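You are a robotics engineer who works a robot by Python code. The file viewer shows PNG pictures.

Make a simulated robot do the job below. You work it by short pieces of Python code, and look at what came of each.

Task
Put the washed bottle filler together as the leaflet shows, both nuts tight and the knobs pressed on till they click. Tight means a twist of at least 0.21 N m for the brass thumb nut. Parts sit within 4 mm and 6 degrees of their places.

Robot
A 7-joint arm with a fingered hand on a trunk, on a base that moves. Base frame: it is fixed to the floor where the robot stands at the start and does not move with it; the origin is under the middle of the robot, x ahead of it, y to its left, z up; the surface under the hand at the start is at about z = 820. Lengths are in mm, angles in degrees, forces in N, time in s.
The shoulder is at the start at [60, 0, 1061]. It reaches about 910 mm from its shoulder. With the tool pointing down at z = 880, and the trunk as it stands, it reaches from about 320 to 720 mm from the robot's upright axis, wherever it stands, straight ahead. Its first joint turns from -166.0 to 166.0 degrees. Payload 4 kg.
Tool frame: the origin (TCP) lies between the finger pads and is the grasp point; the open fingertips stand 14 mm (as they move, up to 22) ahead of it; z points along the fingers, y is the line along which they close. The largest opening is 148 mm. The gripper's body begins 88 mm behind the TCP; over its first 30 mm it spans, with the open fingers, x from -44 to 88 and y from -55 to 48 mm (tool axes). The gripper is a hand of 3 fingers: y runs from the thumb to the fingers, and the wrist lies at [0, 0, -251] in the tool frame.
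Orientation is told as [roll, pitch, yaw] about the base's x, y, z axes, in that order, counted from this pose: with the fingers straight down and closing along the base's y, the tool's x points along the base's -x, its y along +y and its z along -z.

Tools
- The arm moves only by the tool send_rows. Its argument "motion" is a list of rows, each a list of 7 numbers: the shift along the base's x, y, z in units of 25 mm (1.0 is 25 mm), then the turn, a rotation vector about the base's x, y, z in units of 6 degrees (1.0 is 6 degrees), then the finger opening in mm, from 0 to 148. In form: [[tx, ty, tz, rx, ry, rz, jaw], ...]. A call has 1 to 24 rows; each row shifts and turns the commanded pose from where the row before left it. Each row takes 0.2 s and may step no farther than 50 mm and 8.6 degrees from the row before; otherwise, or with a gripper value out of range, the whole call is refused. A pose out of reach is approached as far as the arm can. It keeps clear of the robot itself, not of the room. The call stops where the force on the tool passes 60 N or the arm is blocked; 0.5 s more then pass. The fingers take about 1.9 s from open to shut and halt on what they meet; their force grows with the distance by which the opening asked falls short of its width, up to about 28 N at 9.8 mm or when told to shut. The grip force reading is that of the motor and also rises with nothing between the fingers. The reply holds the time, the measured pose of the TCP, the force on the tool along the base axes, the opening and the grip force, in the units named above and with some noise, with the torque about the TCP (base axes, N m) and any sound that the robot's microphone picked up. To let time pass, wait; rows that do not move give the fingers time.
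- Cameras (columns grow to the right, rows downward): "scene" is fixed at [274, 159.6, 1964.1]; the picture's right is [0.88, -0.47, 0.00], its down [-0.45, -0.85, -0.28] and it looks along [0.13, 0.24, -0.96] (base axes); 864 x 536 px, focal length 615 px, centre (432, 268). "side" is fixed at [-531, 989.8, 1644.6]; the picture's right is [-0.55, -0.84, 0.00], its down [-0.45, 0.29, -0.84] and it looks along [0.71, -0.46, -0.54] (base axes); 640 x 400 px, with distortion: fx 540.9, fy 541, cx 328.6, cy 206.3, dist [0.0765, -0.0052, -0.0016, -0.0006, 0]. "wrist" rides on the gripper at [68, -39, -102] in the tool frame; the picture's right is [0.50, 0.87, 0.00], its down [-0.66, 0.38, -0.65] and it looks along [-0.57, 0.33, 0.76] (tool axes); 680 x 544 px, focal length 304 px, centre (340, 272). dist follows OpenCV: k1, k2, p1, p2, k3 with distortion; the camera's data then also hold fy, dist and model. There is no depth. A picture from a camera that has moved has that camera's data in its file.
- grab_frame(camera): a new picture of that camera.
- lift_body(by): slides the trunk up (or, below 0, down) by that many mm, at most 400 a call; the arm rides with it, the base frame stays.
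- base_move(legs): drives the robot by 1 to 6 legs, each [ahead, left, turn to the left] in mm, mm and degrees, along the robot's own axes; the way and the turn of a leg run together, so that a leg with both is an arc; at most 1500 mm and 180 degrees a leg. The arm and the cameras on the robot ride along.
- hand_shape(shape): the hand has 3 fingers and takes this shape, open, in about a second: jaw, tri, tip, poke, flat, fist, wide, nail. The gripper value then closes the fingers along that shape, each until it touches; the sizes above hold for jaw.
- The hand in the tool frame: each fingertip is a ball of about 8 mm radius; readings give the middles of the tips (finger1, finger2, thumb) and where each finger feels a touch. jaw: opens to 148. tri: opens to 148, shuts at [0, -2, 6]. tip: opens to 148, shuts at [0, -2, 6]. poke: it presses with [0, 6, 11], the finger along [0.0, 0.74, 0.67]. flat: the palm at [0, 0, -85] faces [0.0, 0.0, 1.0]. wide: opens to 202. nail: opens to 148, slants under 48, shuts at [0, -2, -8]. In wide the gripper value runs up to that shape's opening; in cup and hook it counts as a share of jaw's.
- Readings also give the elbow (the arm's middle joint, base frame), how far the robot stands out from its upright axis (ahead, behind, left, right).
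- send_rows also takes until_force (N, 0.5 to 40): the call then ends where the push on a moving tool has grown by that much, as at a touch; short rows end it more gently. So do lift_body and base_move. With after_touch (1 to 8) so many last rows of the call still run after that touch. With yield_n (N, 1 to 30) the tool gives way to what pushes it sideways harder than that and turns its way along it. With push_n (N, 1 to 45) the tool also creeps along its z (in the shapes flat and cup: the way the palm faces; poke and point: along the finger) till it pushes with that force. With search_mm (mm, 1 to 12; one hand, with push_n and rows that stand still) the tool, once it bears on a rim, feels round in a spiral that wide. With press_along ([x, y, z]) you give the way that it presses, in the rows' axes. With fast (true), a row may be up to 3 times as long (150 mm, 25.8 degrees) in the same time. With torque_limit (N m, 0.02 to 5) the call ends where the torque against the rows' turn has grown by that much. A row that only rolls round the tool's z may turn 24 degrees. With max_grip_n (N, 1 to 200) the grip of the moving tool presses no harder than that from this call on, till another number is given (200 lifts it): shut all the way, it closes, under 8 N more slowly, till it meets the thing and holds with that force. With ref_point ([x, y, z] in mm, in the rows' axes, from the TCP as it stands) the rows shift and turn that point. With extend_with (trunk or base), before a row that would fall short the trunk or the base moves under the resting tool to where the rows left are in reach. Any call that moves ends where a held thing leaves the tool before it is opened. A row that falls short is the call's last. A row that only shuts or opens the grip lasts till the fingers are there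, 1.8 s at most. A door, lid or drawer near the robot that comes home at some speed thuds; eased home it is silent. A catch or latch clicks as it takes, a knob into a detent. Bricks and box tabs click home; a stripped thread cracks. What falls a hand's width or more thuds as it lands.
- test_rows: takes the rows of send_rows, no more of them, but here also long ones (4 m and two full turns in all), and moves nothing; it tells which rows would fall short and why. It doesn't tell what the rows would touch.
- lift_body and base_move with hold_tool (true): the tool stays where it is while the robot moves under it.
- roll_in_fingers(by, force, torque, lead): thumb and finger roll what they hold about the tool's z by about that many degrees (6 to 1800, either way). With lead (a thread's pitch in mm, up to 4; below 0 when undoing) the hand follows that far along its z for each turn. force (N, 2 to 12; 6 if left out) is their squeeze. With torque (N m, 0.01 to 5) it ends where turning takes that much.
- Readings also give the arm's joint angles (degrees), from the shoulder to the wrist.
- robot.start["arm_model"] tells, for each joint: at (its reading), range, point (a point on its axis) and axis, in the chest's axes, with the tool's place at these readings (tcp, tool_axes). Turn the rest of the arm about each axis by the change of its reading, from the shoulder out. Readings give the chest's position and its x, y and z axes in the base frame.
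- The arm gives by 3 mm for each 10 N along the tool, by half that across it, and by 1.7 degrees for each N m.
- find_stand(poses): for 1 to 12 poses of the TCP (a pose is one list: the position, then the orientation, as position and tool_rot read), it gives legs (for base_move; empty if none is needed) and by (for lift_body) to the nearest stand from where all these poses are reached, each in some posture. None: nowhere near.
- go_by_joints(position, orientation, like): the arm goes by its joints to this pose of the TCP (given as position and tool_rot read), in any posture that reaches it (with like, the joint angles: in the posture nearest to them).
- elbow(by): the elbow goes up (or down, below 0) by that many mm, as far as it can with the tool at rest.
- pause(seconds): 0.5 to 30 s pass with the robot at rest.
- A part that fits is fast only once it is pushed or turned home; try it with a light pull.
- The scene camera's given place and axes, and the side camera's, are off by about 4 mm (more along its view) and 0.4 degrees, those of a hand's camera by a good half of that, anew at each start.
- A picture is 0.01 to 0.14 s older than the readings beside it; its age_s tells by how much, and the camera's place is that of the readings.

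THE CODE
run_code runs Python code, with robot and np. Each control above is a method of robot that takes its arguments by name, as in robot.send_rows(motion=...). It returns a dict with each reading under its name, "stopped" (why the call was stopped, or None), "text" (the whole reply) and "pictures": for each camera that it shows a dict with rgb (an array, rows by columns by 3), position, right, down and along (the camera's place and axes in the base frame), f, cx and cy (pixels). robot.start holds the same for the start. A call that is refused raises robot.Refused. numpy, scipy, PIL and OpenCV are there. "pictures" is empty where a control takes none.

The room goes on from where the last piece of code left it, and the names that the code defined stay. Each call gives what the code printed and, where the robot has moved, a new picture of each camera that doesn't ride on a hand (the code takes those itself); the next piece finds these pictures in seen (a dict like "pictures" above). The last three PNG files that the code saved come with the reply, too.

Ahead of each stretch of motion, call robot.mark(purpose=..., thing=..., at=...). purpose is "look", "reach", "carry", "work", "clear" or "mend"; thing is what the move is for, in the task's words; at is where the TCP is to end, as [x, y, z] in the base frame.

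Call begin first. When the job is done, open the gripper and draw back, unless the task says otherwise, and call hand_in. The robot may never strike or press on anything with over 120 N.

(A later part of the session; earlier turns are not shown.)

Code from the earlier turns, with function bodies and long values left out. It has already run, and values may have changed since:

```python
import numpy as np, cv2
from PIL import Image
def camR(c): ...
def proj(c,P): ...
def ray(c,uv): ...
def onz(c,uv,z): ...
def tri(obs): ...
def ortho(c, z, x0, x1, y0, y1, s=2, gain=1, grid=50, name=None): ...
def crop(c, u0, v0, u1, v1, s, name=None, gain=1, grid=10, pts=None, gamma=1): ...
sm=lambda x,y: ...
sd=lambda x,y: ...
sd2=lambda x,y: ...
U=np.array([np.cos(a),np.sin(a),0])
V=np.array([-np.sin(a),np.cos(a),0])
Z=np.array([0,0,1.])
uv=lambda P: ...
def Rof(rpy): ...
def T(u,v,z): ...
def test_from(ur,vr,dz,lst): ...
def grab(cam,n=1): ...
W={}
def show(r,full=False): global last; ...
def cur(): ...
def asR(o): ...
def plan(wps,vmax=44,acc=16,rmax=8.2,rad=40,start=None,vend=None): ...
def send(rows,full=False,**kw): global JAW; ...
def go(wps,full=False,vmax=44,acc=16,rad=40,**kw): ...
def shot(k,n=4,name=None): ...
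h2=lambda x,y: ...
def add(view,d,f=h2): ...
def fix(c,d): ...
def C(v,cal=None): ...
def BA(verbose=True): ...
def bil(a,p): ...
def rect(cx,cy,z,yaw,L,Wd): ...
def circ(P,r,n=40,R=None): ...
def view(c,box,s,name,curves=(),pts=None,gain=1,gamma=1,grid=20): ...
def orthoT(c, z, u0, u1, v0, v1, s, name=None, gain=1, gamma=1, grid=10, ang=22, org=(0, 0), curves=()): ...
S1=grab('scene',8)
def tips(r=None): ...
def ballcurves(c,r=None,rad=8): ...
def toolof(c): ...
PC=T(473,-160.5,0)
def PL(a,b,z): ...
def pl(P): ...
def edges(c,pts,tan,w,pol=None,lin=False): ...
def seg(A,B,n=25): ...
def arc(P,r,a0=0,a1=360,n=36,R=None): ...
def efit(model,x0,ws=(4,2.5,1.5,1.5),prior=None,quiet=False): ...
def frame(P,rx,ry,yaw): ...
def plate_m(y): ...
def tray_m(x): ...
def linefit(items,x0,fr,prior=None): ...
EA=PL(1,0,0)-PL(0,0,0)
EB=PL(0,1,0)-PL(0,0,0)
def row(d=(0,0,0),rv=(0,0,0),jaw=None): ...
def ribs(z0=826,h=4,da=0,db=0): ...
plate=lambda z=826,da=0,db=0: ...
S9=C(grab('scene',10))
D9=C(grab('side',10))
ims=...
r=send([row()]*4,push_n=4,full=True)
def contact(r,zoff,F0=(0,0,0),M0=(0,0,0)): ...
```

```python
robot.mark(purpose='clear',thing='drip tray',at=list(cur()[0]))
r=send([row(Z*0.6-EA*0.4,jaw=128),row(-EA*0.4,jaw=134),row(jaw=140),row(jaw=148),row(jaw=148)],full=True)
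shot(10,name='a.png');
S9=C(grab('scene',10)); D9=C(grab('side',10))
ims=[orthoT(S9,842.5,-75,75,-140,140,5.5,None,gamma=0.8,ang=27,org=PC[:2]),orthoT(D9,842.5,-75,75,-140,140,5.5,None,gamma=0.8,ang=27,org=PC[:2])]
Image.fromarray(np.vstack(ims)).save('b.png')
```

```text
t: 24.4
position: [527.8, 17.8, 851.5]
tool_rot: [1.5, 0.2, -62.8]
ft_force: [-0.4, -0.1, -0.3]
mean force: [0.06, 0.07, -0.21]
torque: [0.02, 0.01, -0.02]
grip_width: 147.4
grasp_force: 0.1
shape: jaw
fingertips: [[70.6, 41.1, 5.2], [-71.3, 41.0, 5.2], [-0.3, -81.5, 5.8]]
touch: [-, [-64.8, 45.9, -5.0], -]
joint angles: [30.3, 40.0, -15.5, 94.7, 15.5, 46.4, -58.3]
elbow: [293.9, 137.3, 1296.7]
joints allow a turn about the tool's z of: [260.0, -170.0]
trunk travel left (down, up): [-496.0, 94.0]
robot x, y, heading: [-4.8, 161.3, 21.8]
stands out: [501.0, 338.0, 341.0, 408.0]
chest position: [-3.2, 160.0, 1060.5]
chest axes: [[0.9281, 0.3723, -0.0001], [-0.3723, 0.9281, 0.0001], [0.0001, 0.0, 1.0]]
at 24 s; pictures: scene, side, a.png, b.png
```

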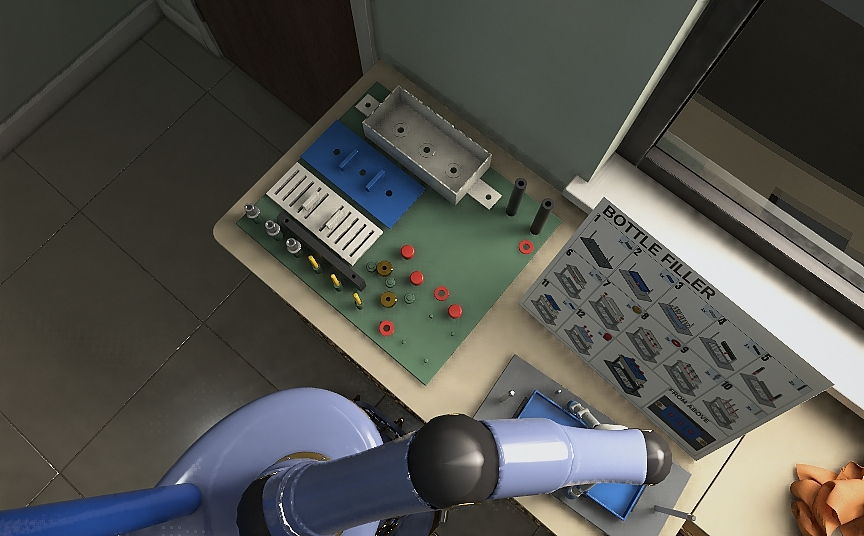

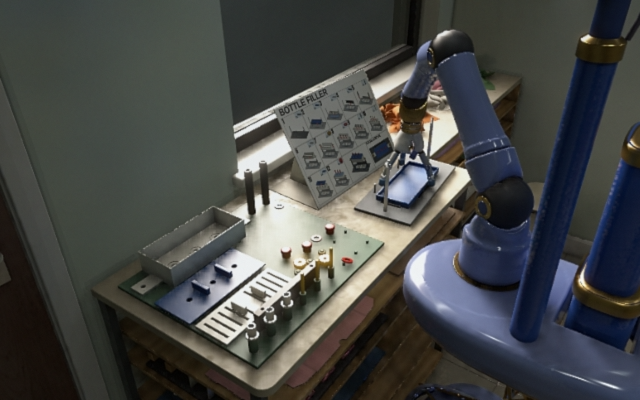

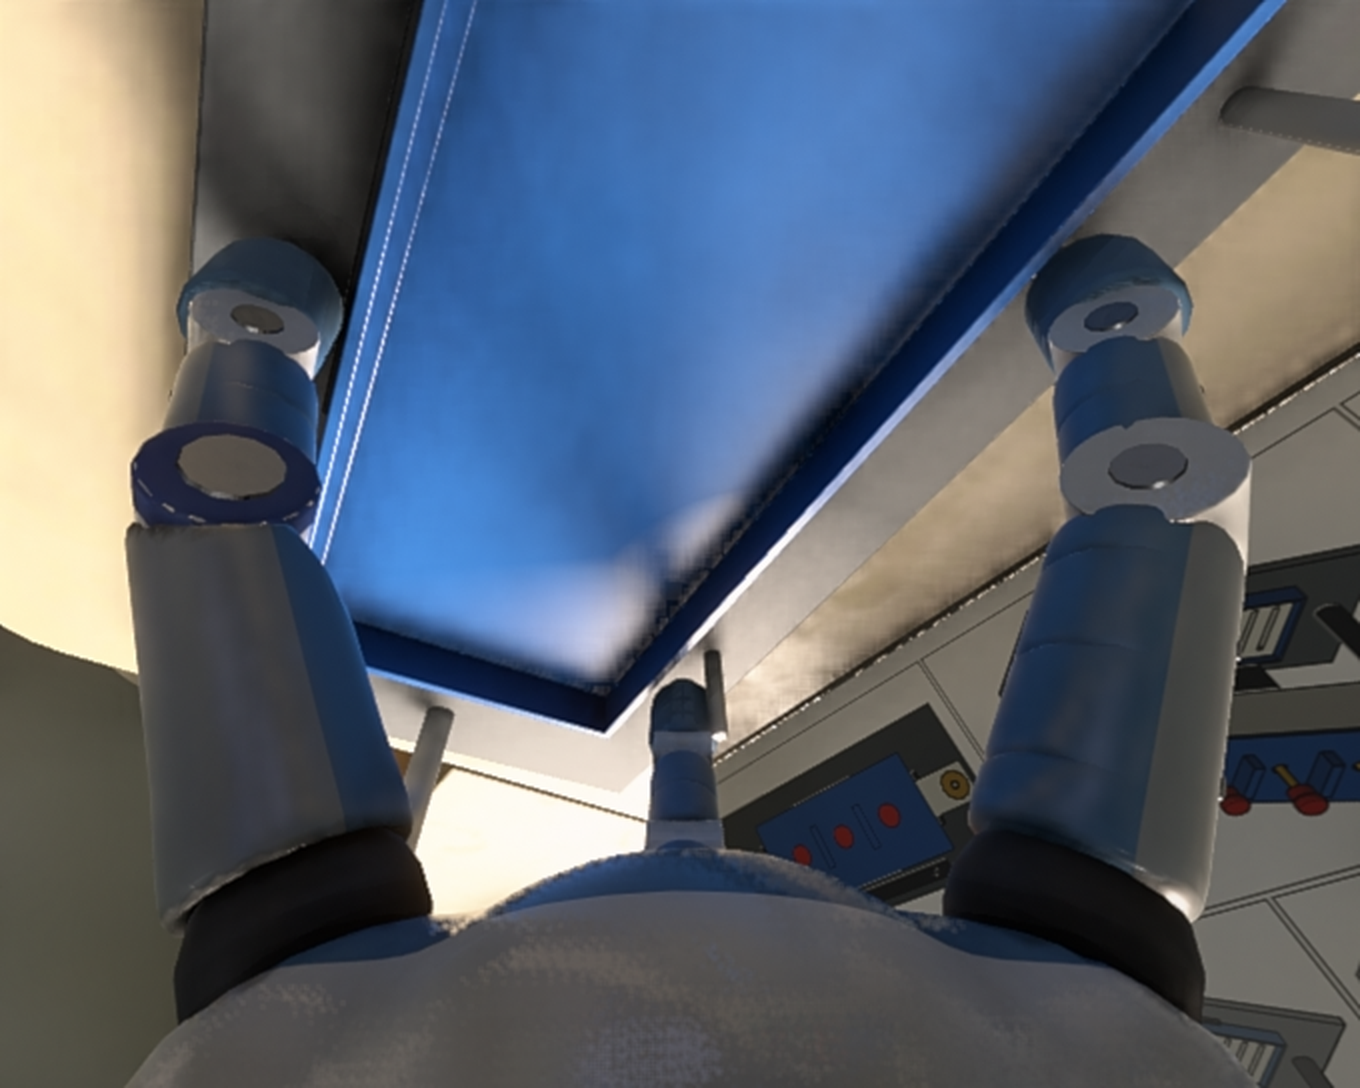

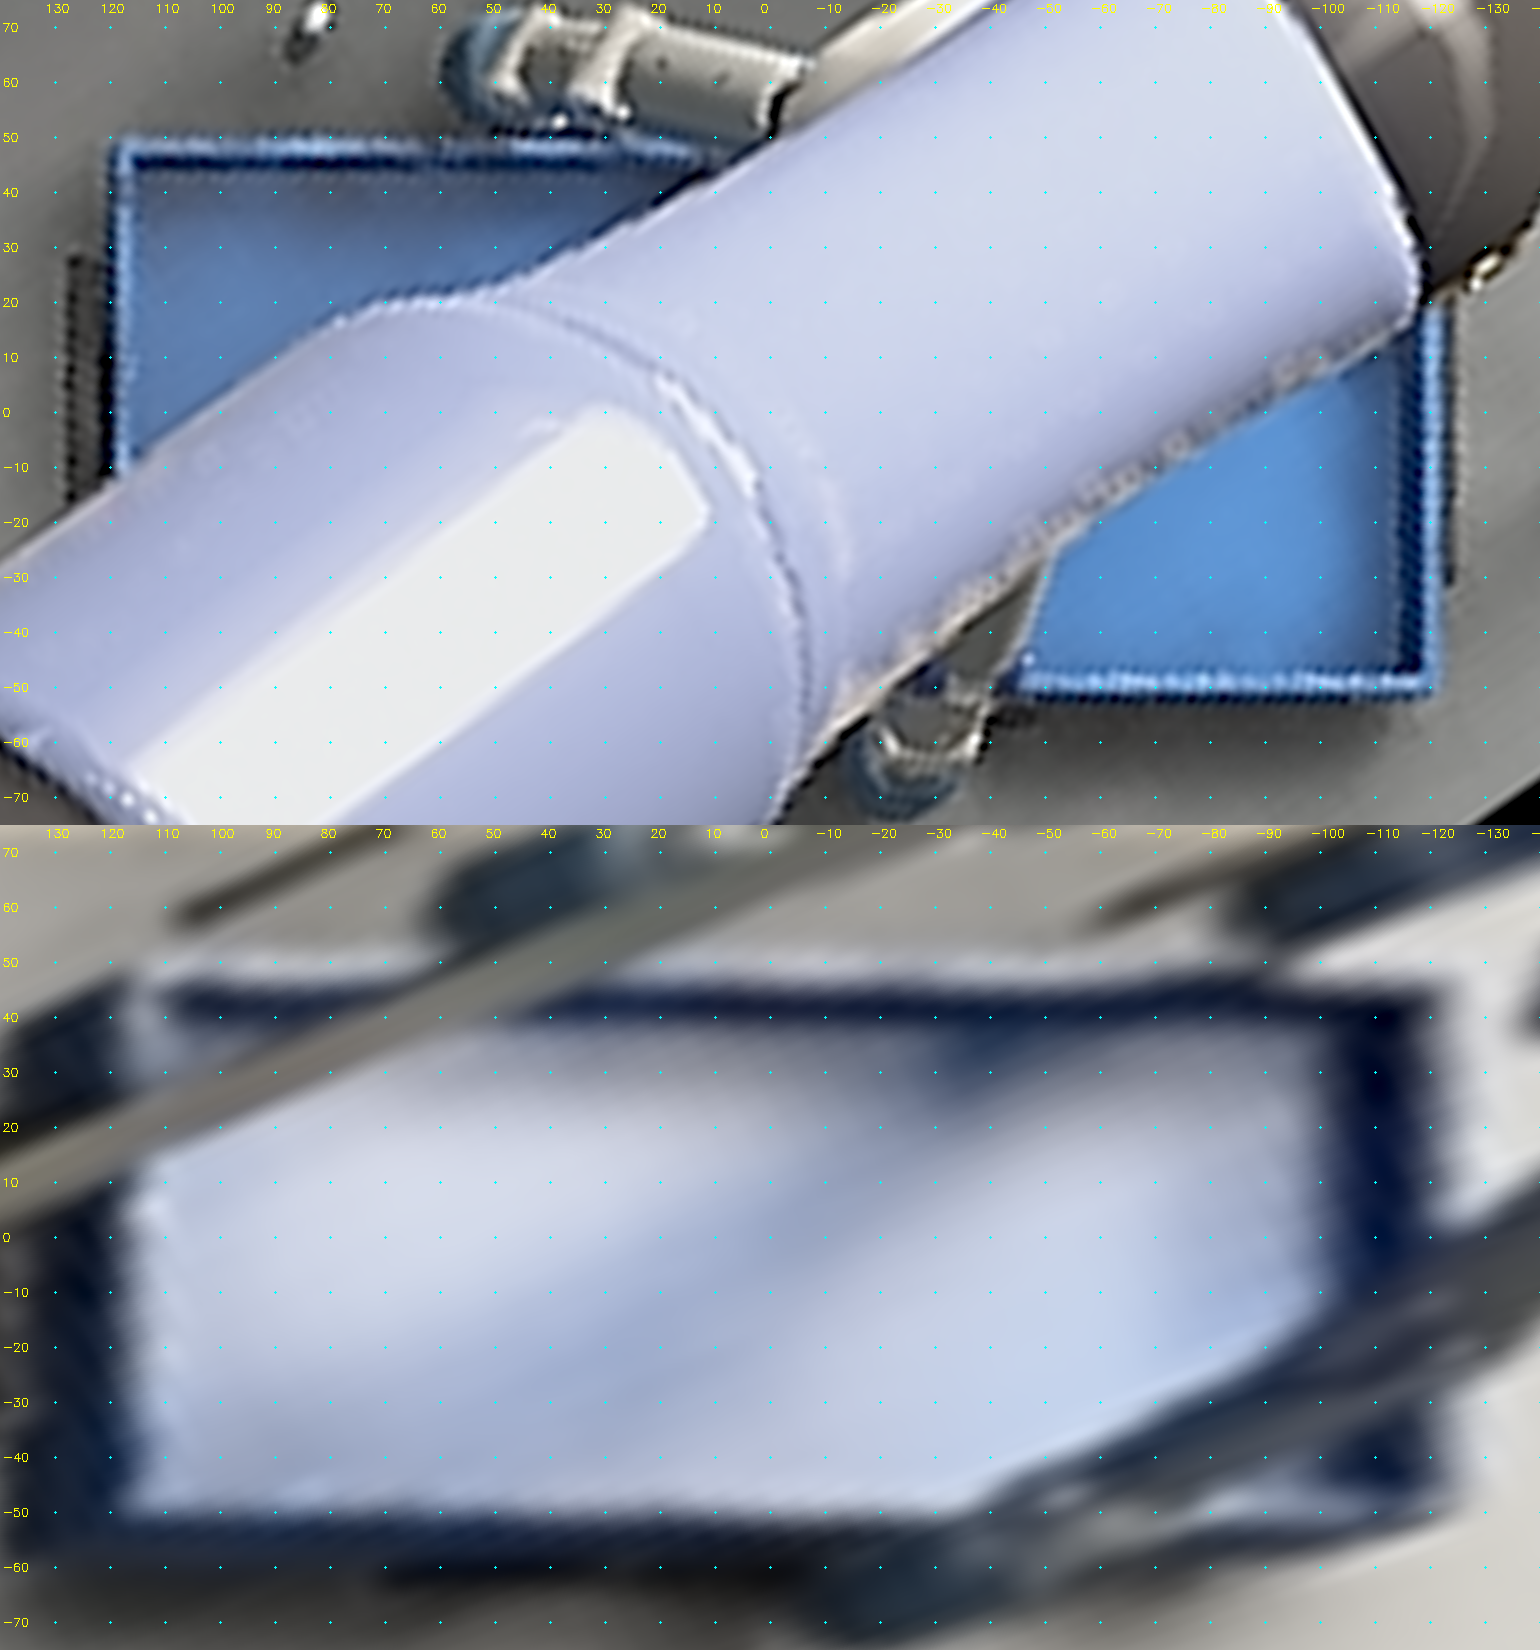

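```python
p,_=cur()
robot.mark(purpose='reach',thing='grate',at=list(T(522.5,457,846)))
go([(p+Z*40-EA*1,-63,148),(p+Z*185+EB*20,-52,120),(T(510,100,1040),-20,80),(T(522.5,457,1000),22,50),(T(522.5,457,905),22,50)],rad=[20,60,80,60],full=True)
shot(11,name='a.png');
```

```text
t: 29.3
position: [312.1, 620.2, 906.9]
tool_rot: [0.1, 0.0, 22.1]
ft_force: [-0.5, -0.1, -0.1]
torque: [-0.02, -0.02, 0.02]
grip_width: 49.9
grasp_force: 0.1
shape: jaw
fingertips: [[28.1, 15.7, 5.7], [-27.9, 15.7, 6.0], [-0.4, -33.2, 5.9]]
joint angles: [-25.7, 36.5, 16.6, 89.8, -11.6, 55.4, -44.3]
elbow: [199.2, 358.6, 1310.0]
joints allow a turn about the tool's z of: [260.0, -160.0]
trunk travel left (down, up): [-496.0, 94.0]
robot x, y, heading: [-4.8, 161.3, 21.8]
stands out: [531.0, 338.0, 366.0, 324.0]
chest position: [-3.3, 160.3, 1060.5]
chest axes: [[0.9281, 0.3724, -0.0001], [-0.3724, 0.9281, -0.0002], [0.0, 0.0003, 1.0]]
at 29 s; pictures: scene, side, a.png
```

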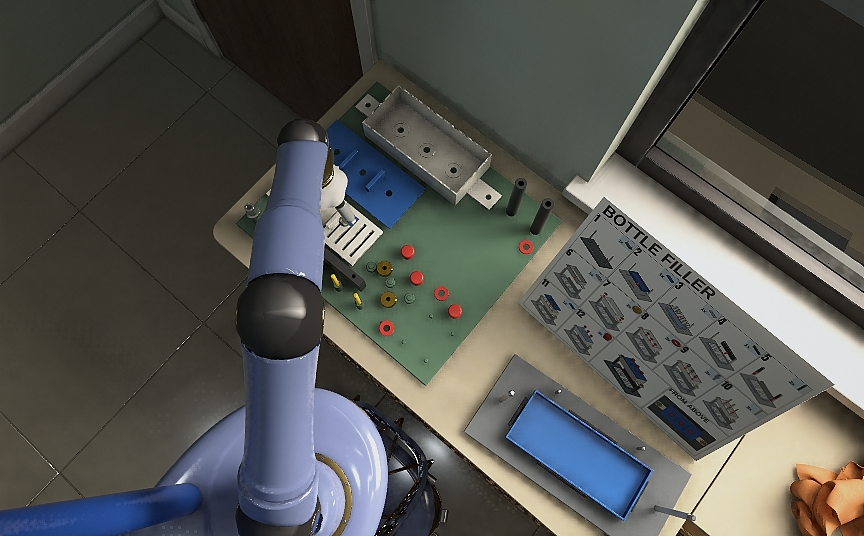

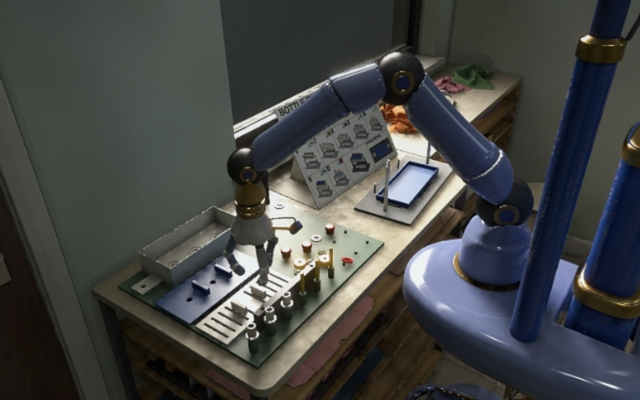

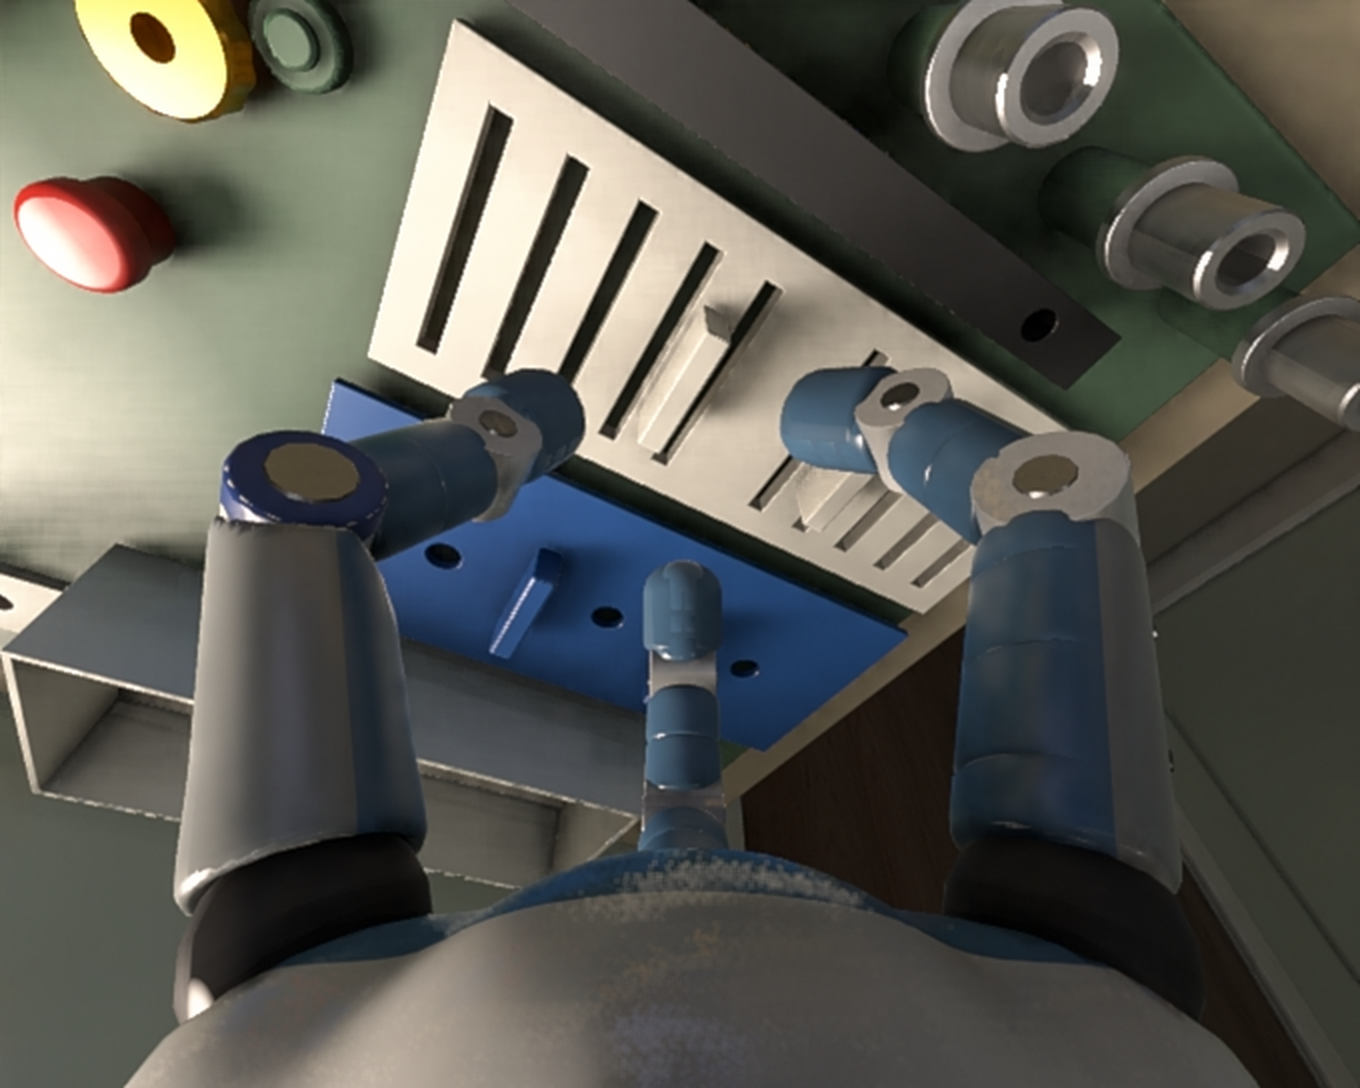

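```python
c=C(11); print(uv(toolof(W[11])[0]),uv(cur()[0]))
S11=C(grab('scene',10)); D11=C(grab('side',10))
orthoT(c,831,440,700,350,620,5,'a.png',gamma=1.1)
crop(c,280,130,460,290,8,'b.png',gamma=1.8)
ims=[orthoT(S11,842.5,-75,75,-140,140,5.5,None,gamma=0.8,ang=27,org=PC[:2]),orthoT(C('S'),831,460,590,355,635,5.5,None,gamma=1.3)]
Image.fromarray(np.vstack(ims)).save('c.png')
```

```text
[520.4 459.2 907.6] [521.7 458.1 906.9]
at 29 s; pictures: a.png, b.png, c.png
```

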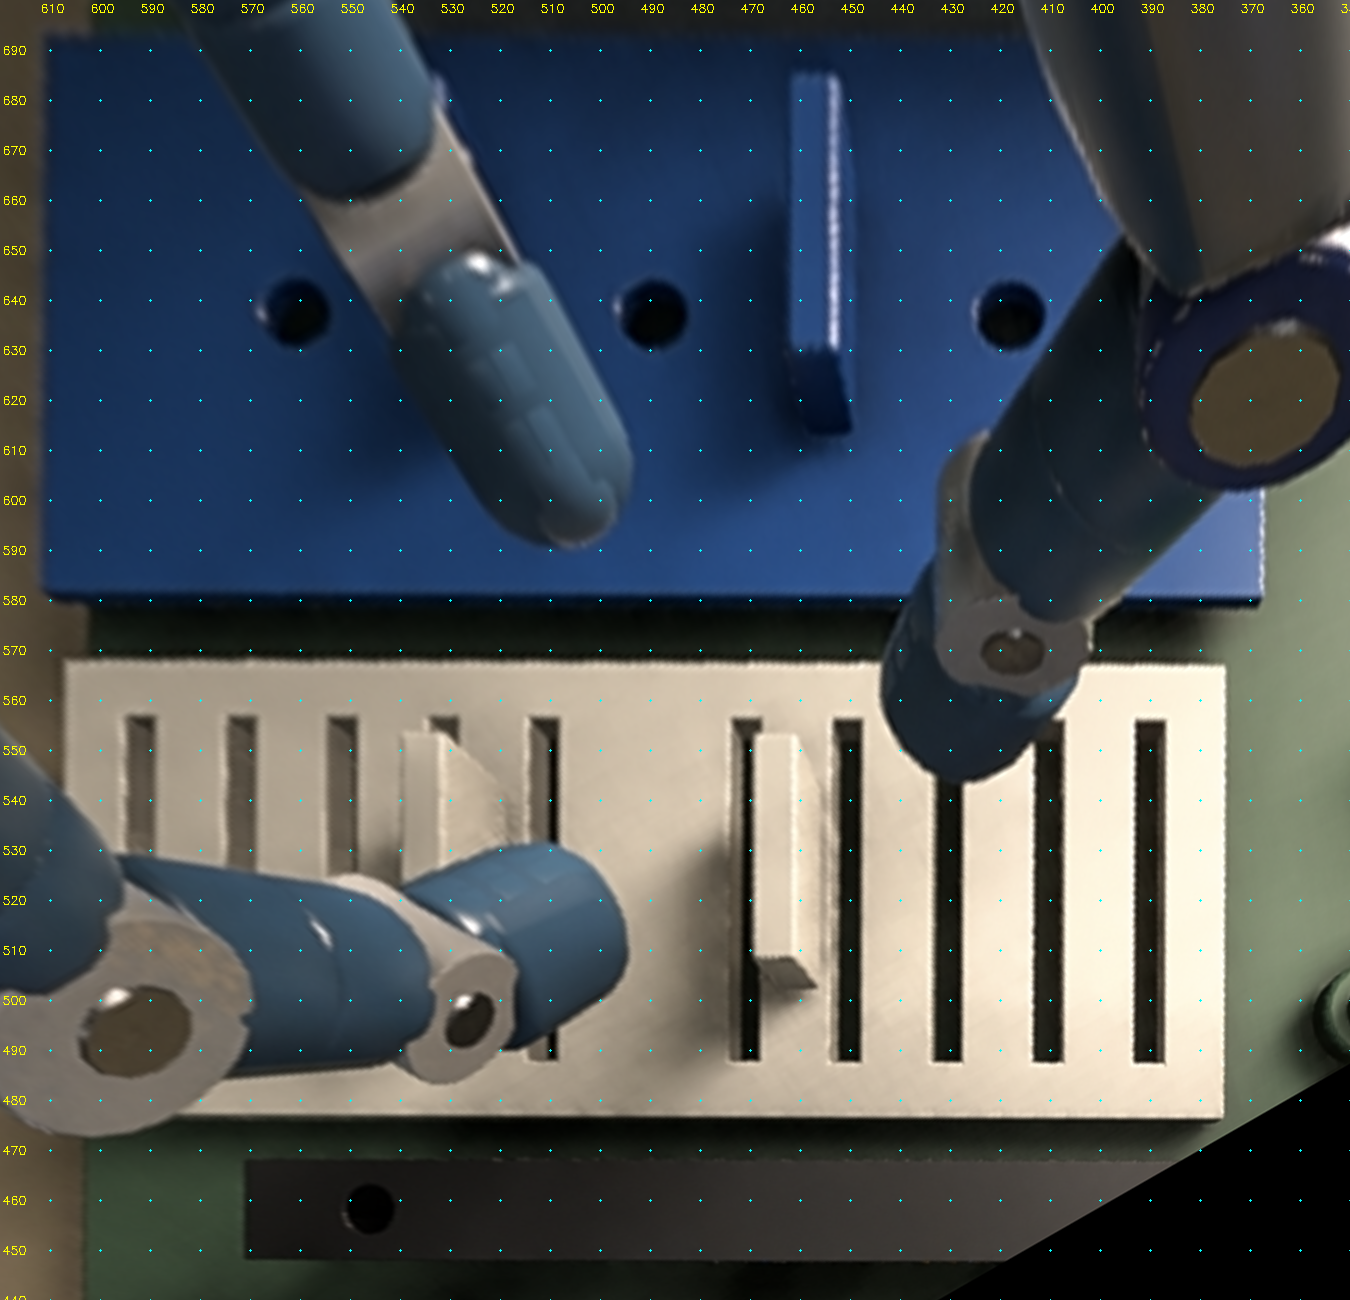

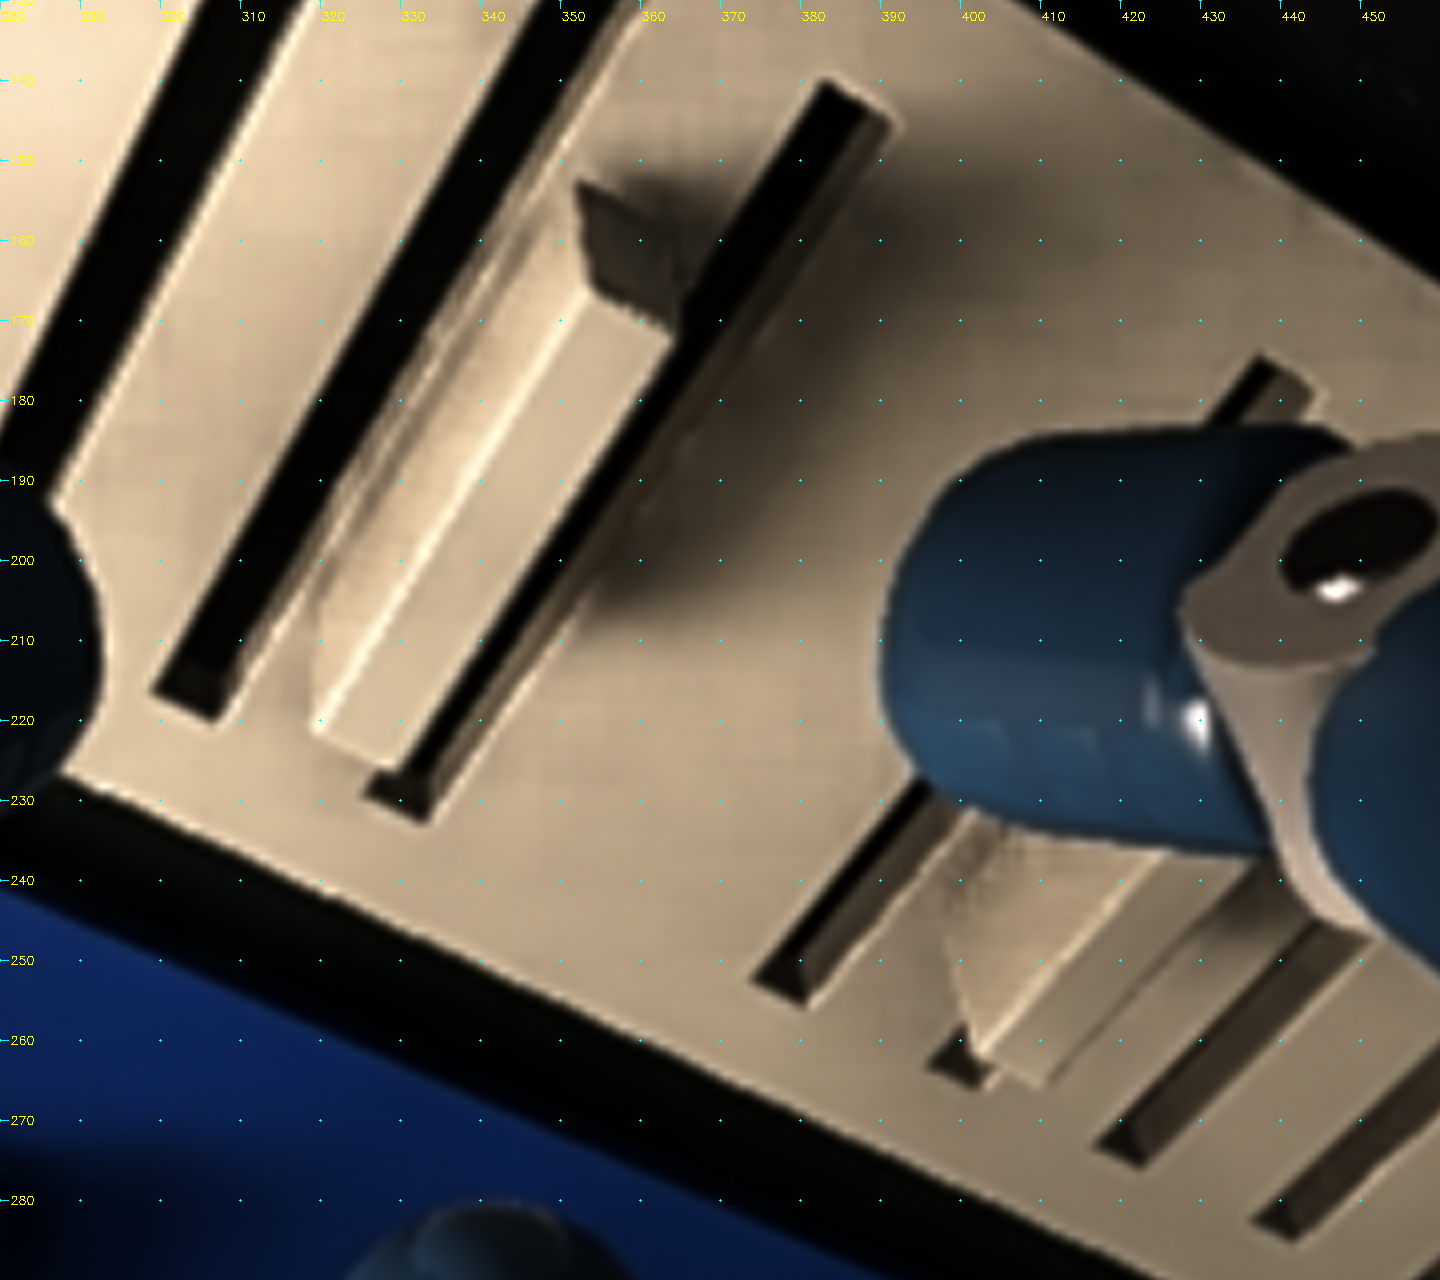

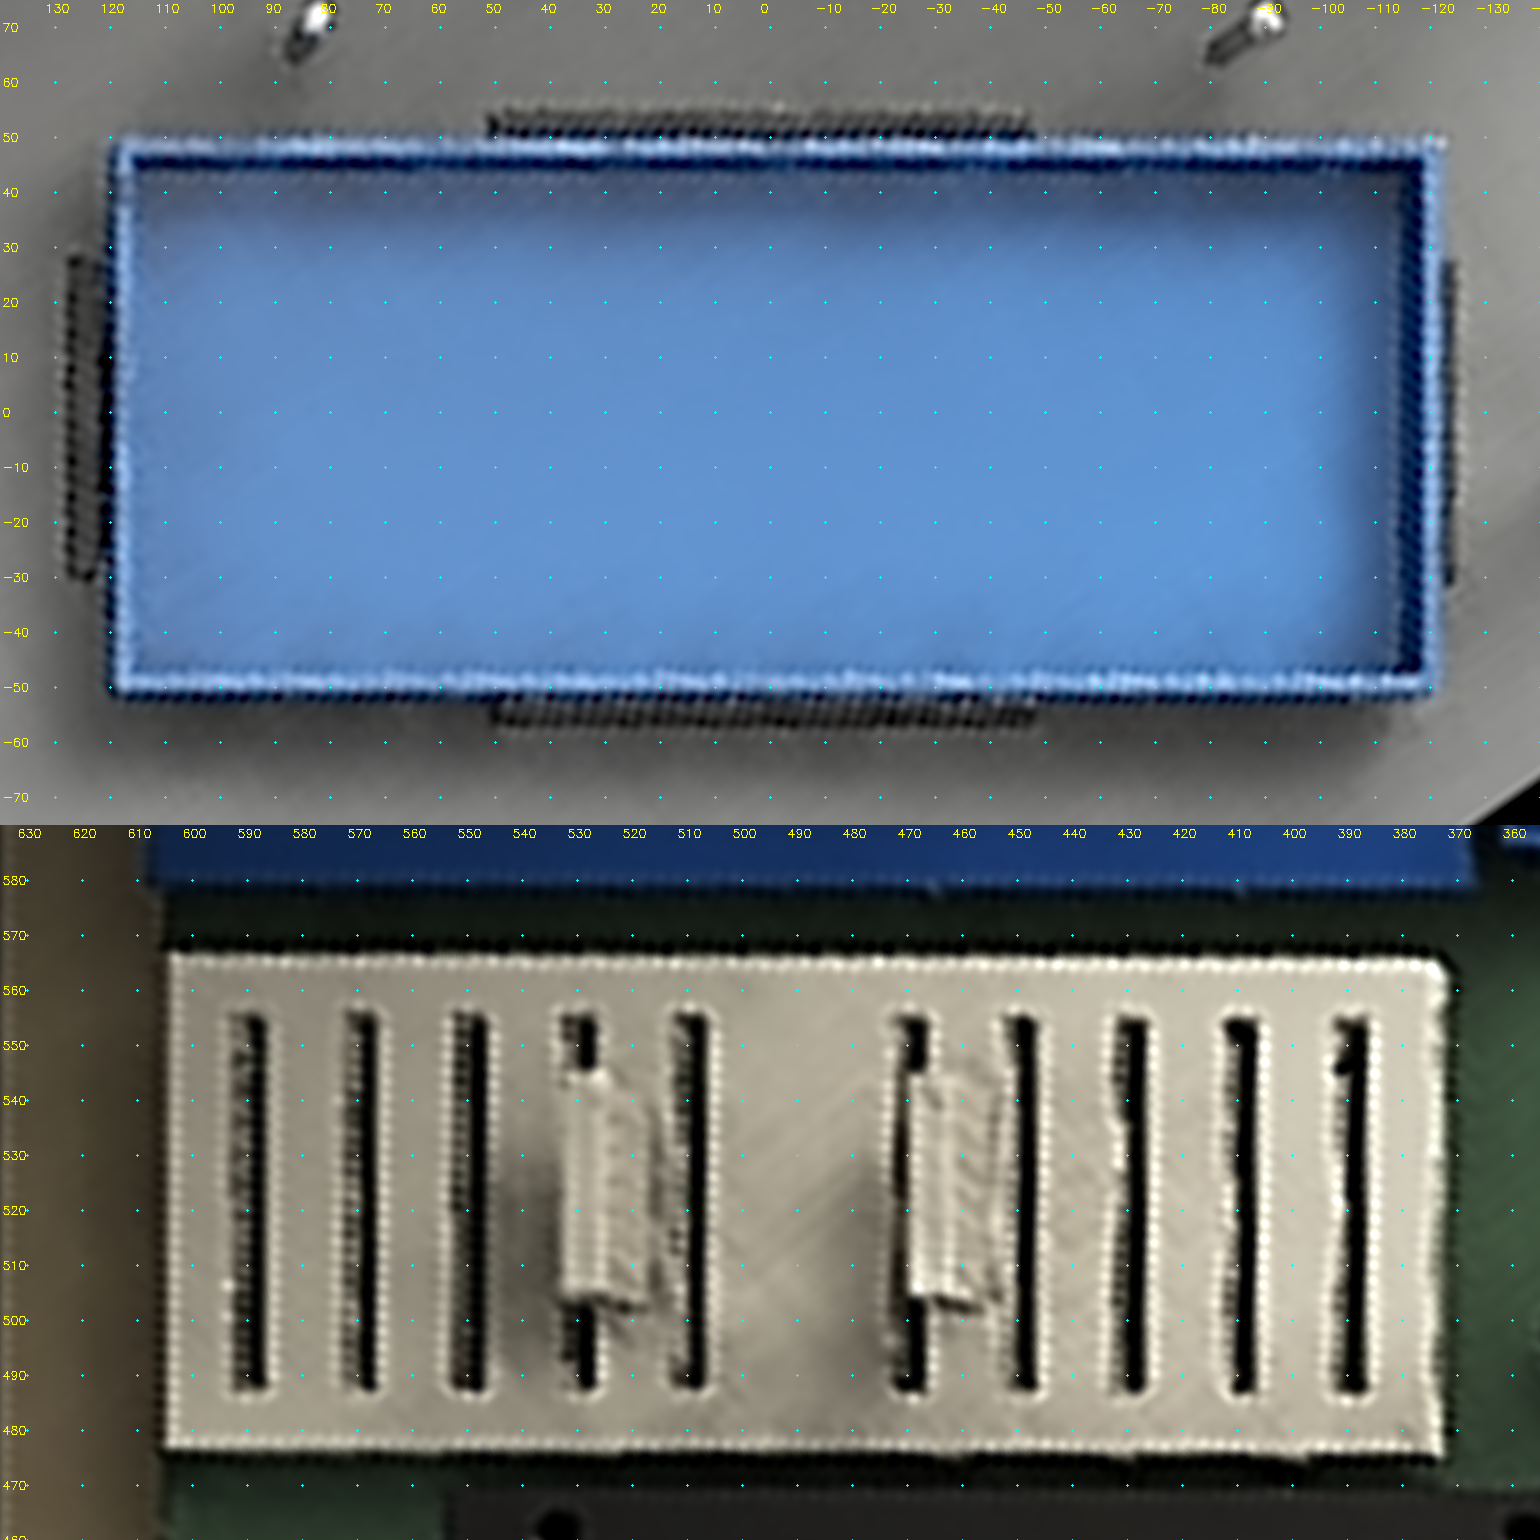

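```python
def rel(wps,k=None,**kw):
    """waypoints given in the frame of hand picture k (taken at the present pose)"""
    off=cur()[0]-toolof(W[k])[0]
    return go([(np.array(w[0])+off,*w[1:]) for w in wps],**kw)
rel([(T(522.1,464.4,880),22,36),(T(522.1,464.4,849.8),22,32)],11,vmax=25,acc=10,rad=15)
shot(12,name='a.png')
print(uv(toolof(W[12])[0]))
orthoT(C(12),851,490,560,430,500,14,'b.png',gamma=1.2,grid=5,curves=[circ(P,8) for P in tips()-cur()[0]+toolof(W[12])[0]])
```

```text
t 30.7 stop None pos [312.0, 624.9, 848.7] uv [523.4 462.5 848.7] rot [0.1, -0.1, 22.1] F [-0.6, -0.2, 5.8] M [-0.12, -0.03, -0.02] w 32.0 g 0.0
    {'touch': [[16.1, 12.6, 13.7], [-15.3, 12.5, 14.5], [0.0, -21.3, 12.9]], "joints allow a turn about the tool's z of": [260.0, -160.0]}
[523.6 461.5 849.6]
at 31 s; pictures: scene, side, a.png, b.png
```

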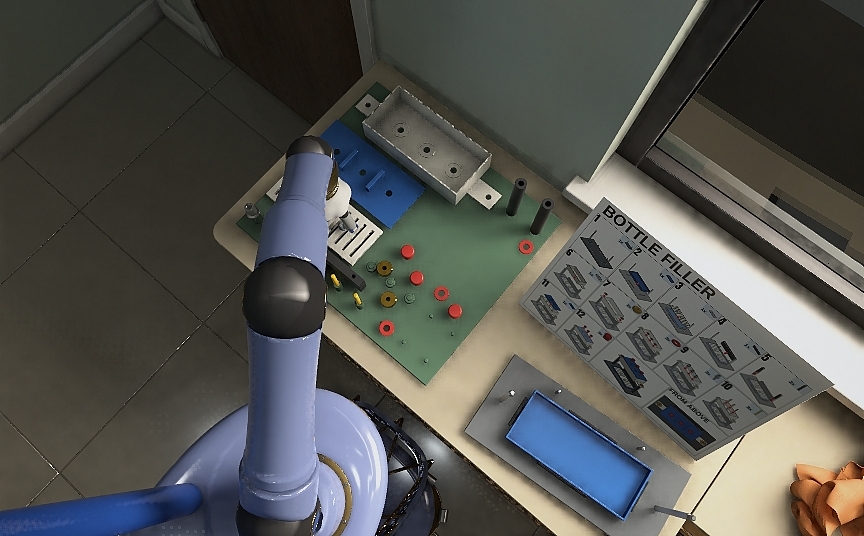

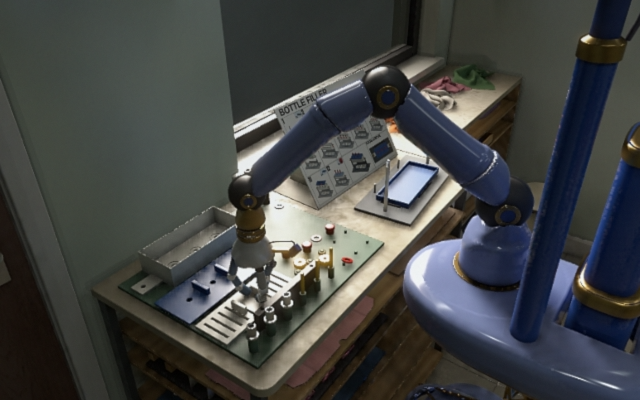

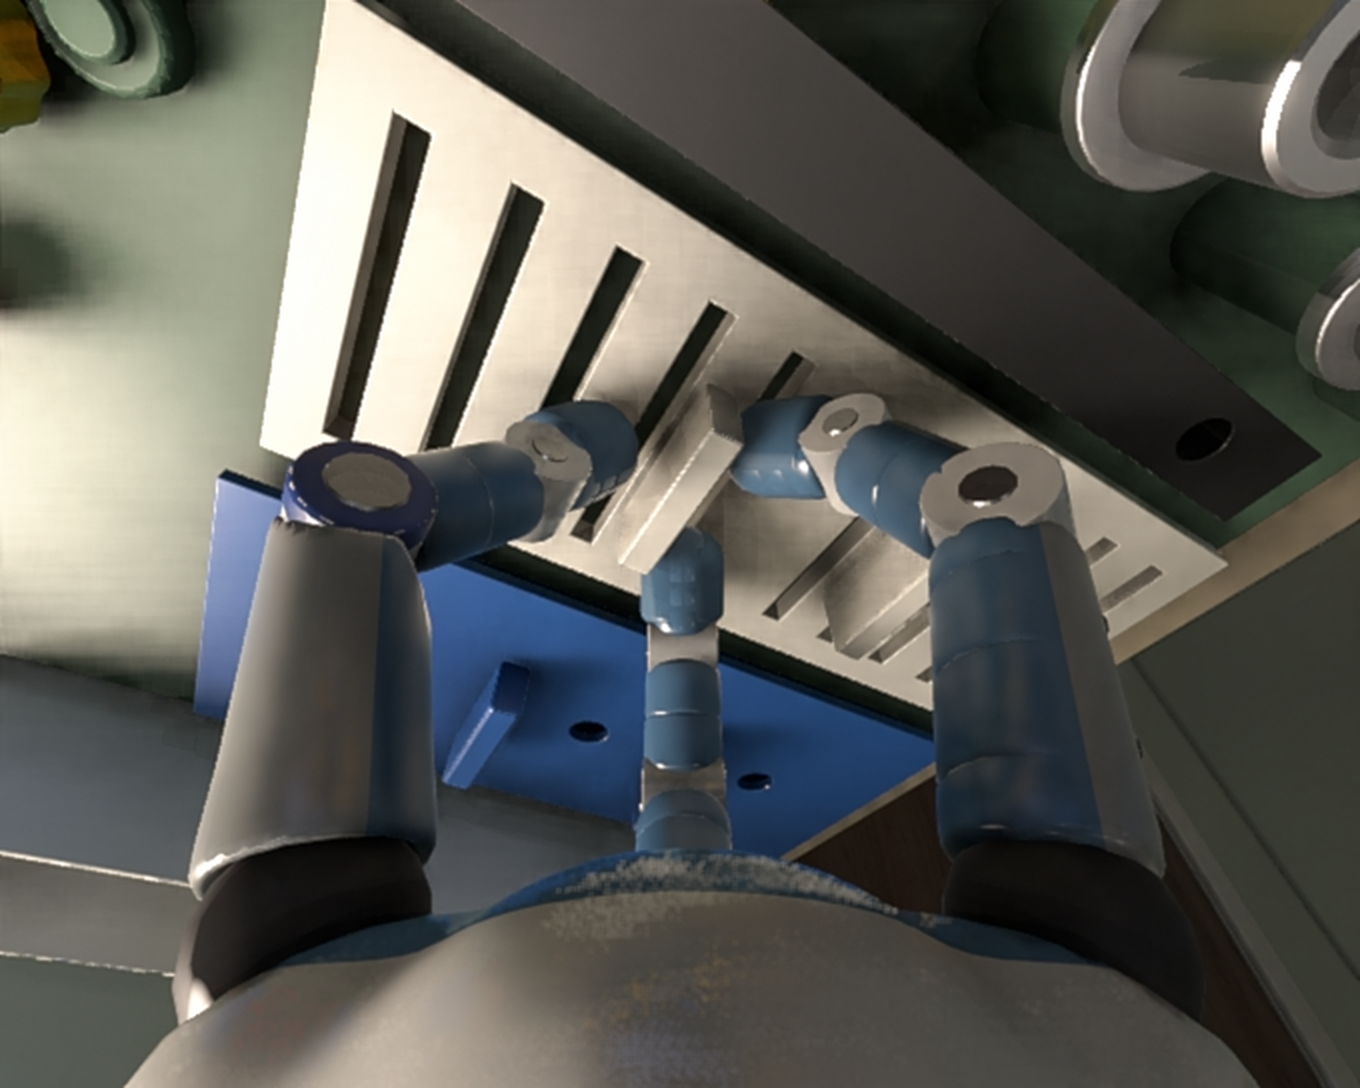

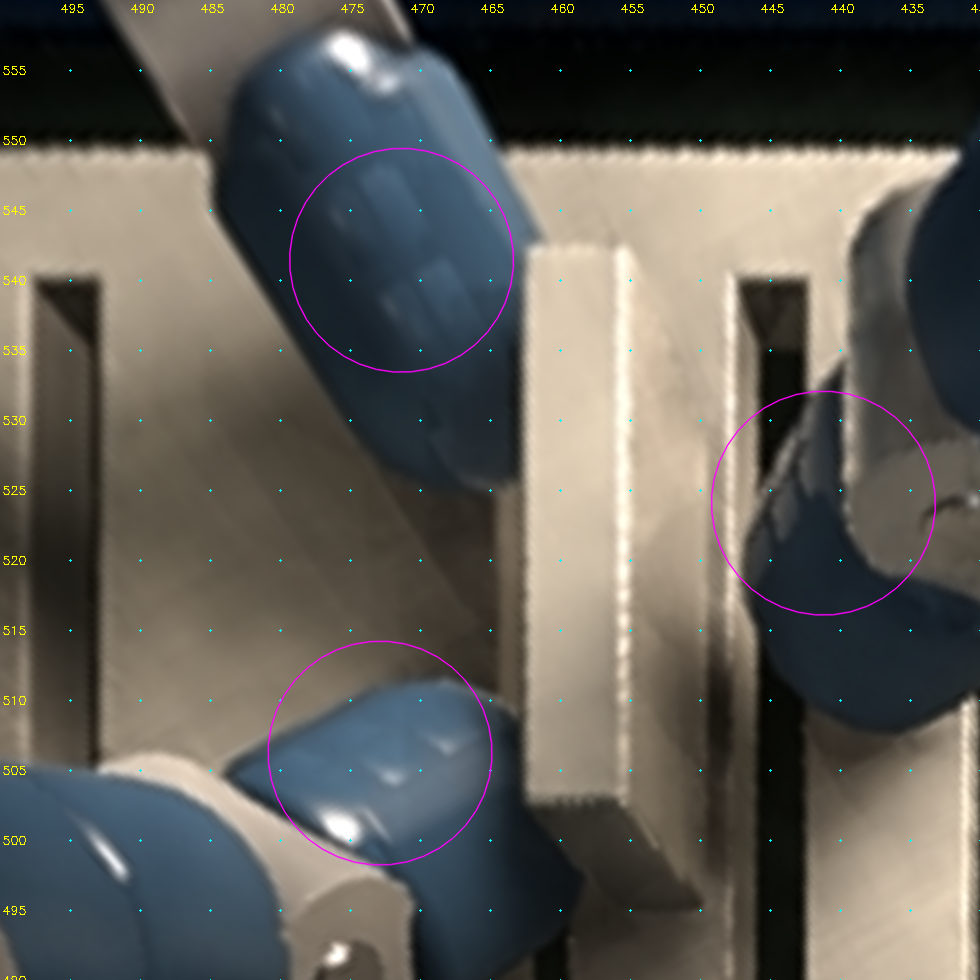

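```python
r=send([row(Z*3.2+V*0.8-U*0.6),row(jaw=0)],max_grip_n=18,full=True)
shot(13,name='a.png');
```

```text
t: 31.6
position: [313.2, 625.7, 851.1]
tool_rot: [0.1, 0.0, 22.1]
ft_force: [0.7, -1.5, 2.2]
torque: [-0.03, -0.04, 0.01]
grip_width: 14.4
grasp_force: 0.0
shape: jaw
fingertips: [[13.6, 7.6, 6.2], [-16.1, 8.5, 5.8], [-0.3, -16.7, 5.6]]
touch: [-, -, [-0.7, -15.6, 15.0]]
joint angles: [-28.1, 41.9, 13.6, 90.6, -11.8, 48.9, -43.9]
elbow: [206.9, 377.7, 1288.1]
joints allow a turn about the tool's z of: [260.0, -160.0]
trunk travel left (down, up): [-496.0, 94.0]
robot x, y, heading: [-4.8, 161.3, 21.8]
stands out: [524.0, 338.0, 371.0, 324.0]
chest position: [-3.3, 160.0, 1060.2]
chest axes: [[0.9281, 0.3723, 0.0001], [-0.3723, 0.9281, 0.0], [0.0, 0.0, 1.0]]
at 32 s; pictures: scene, side, a.png
```

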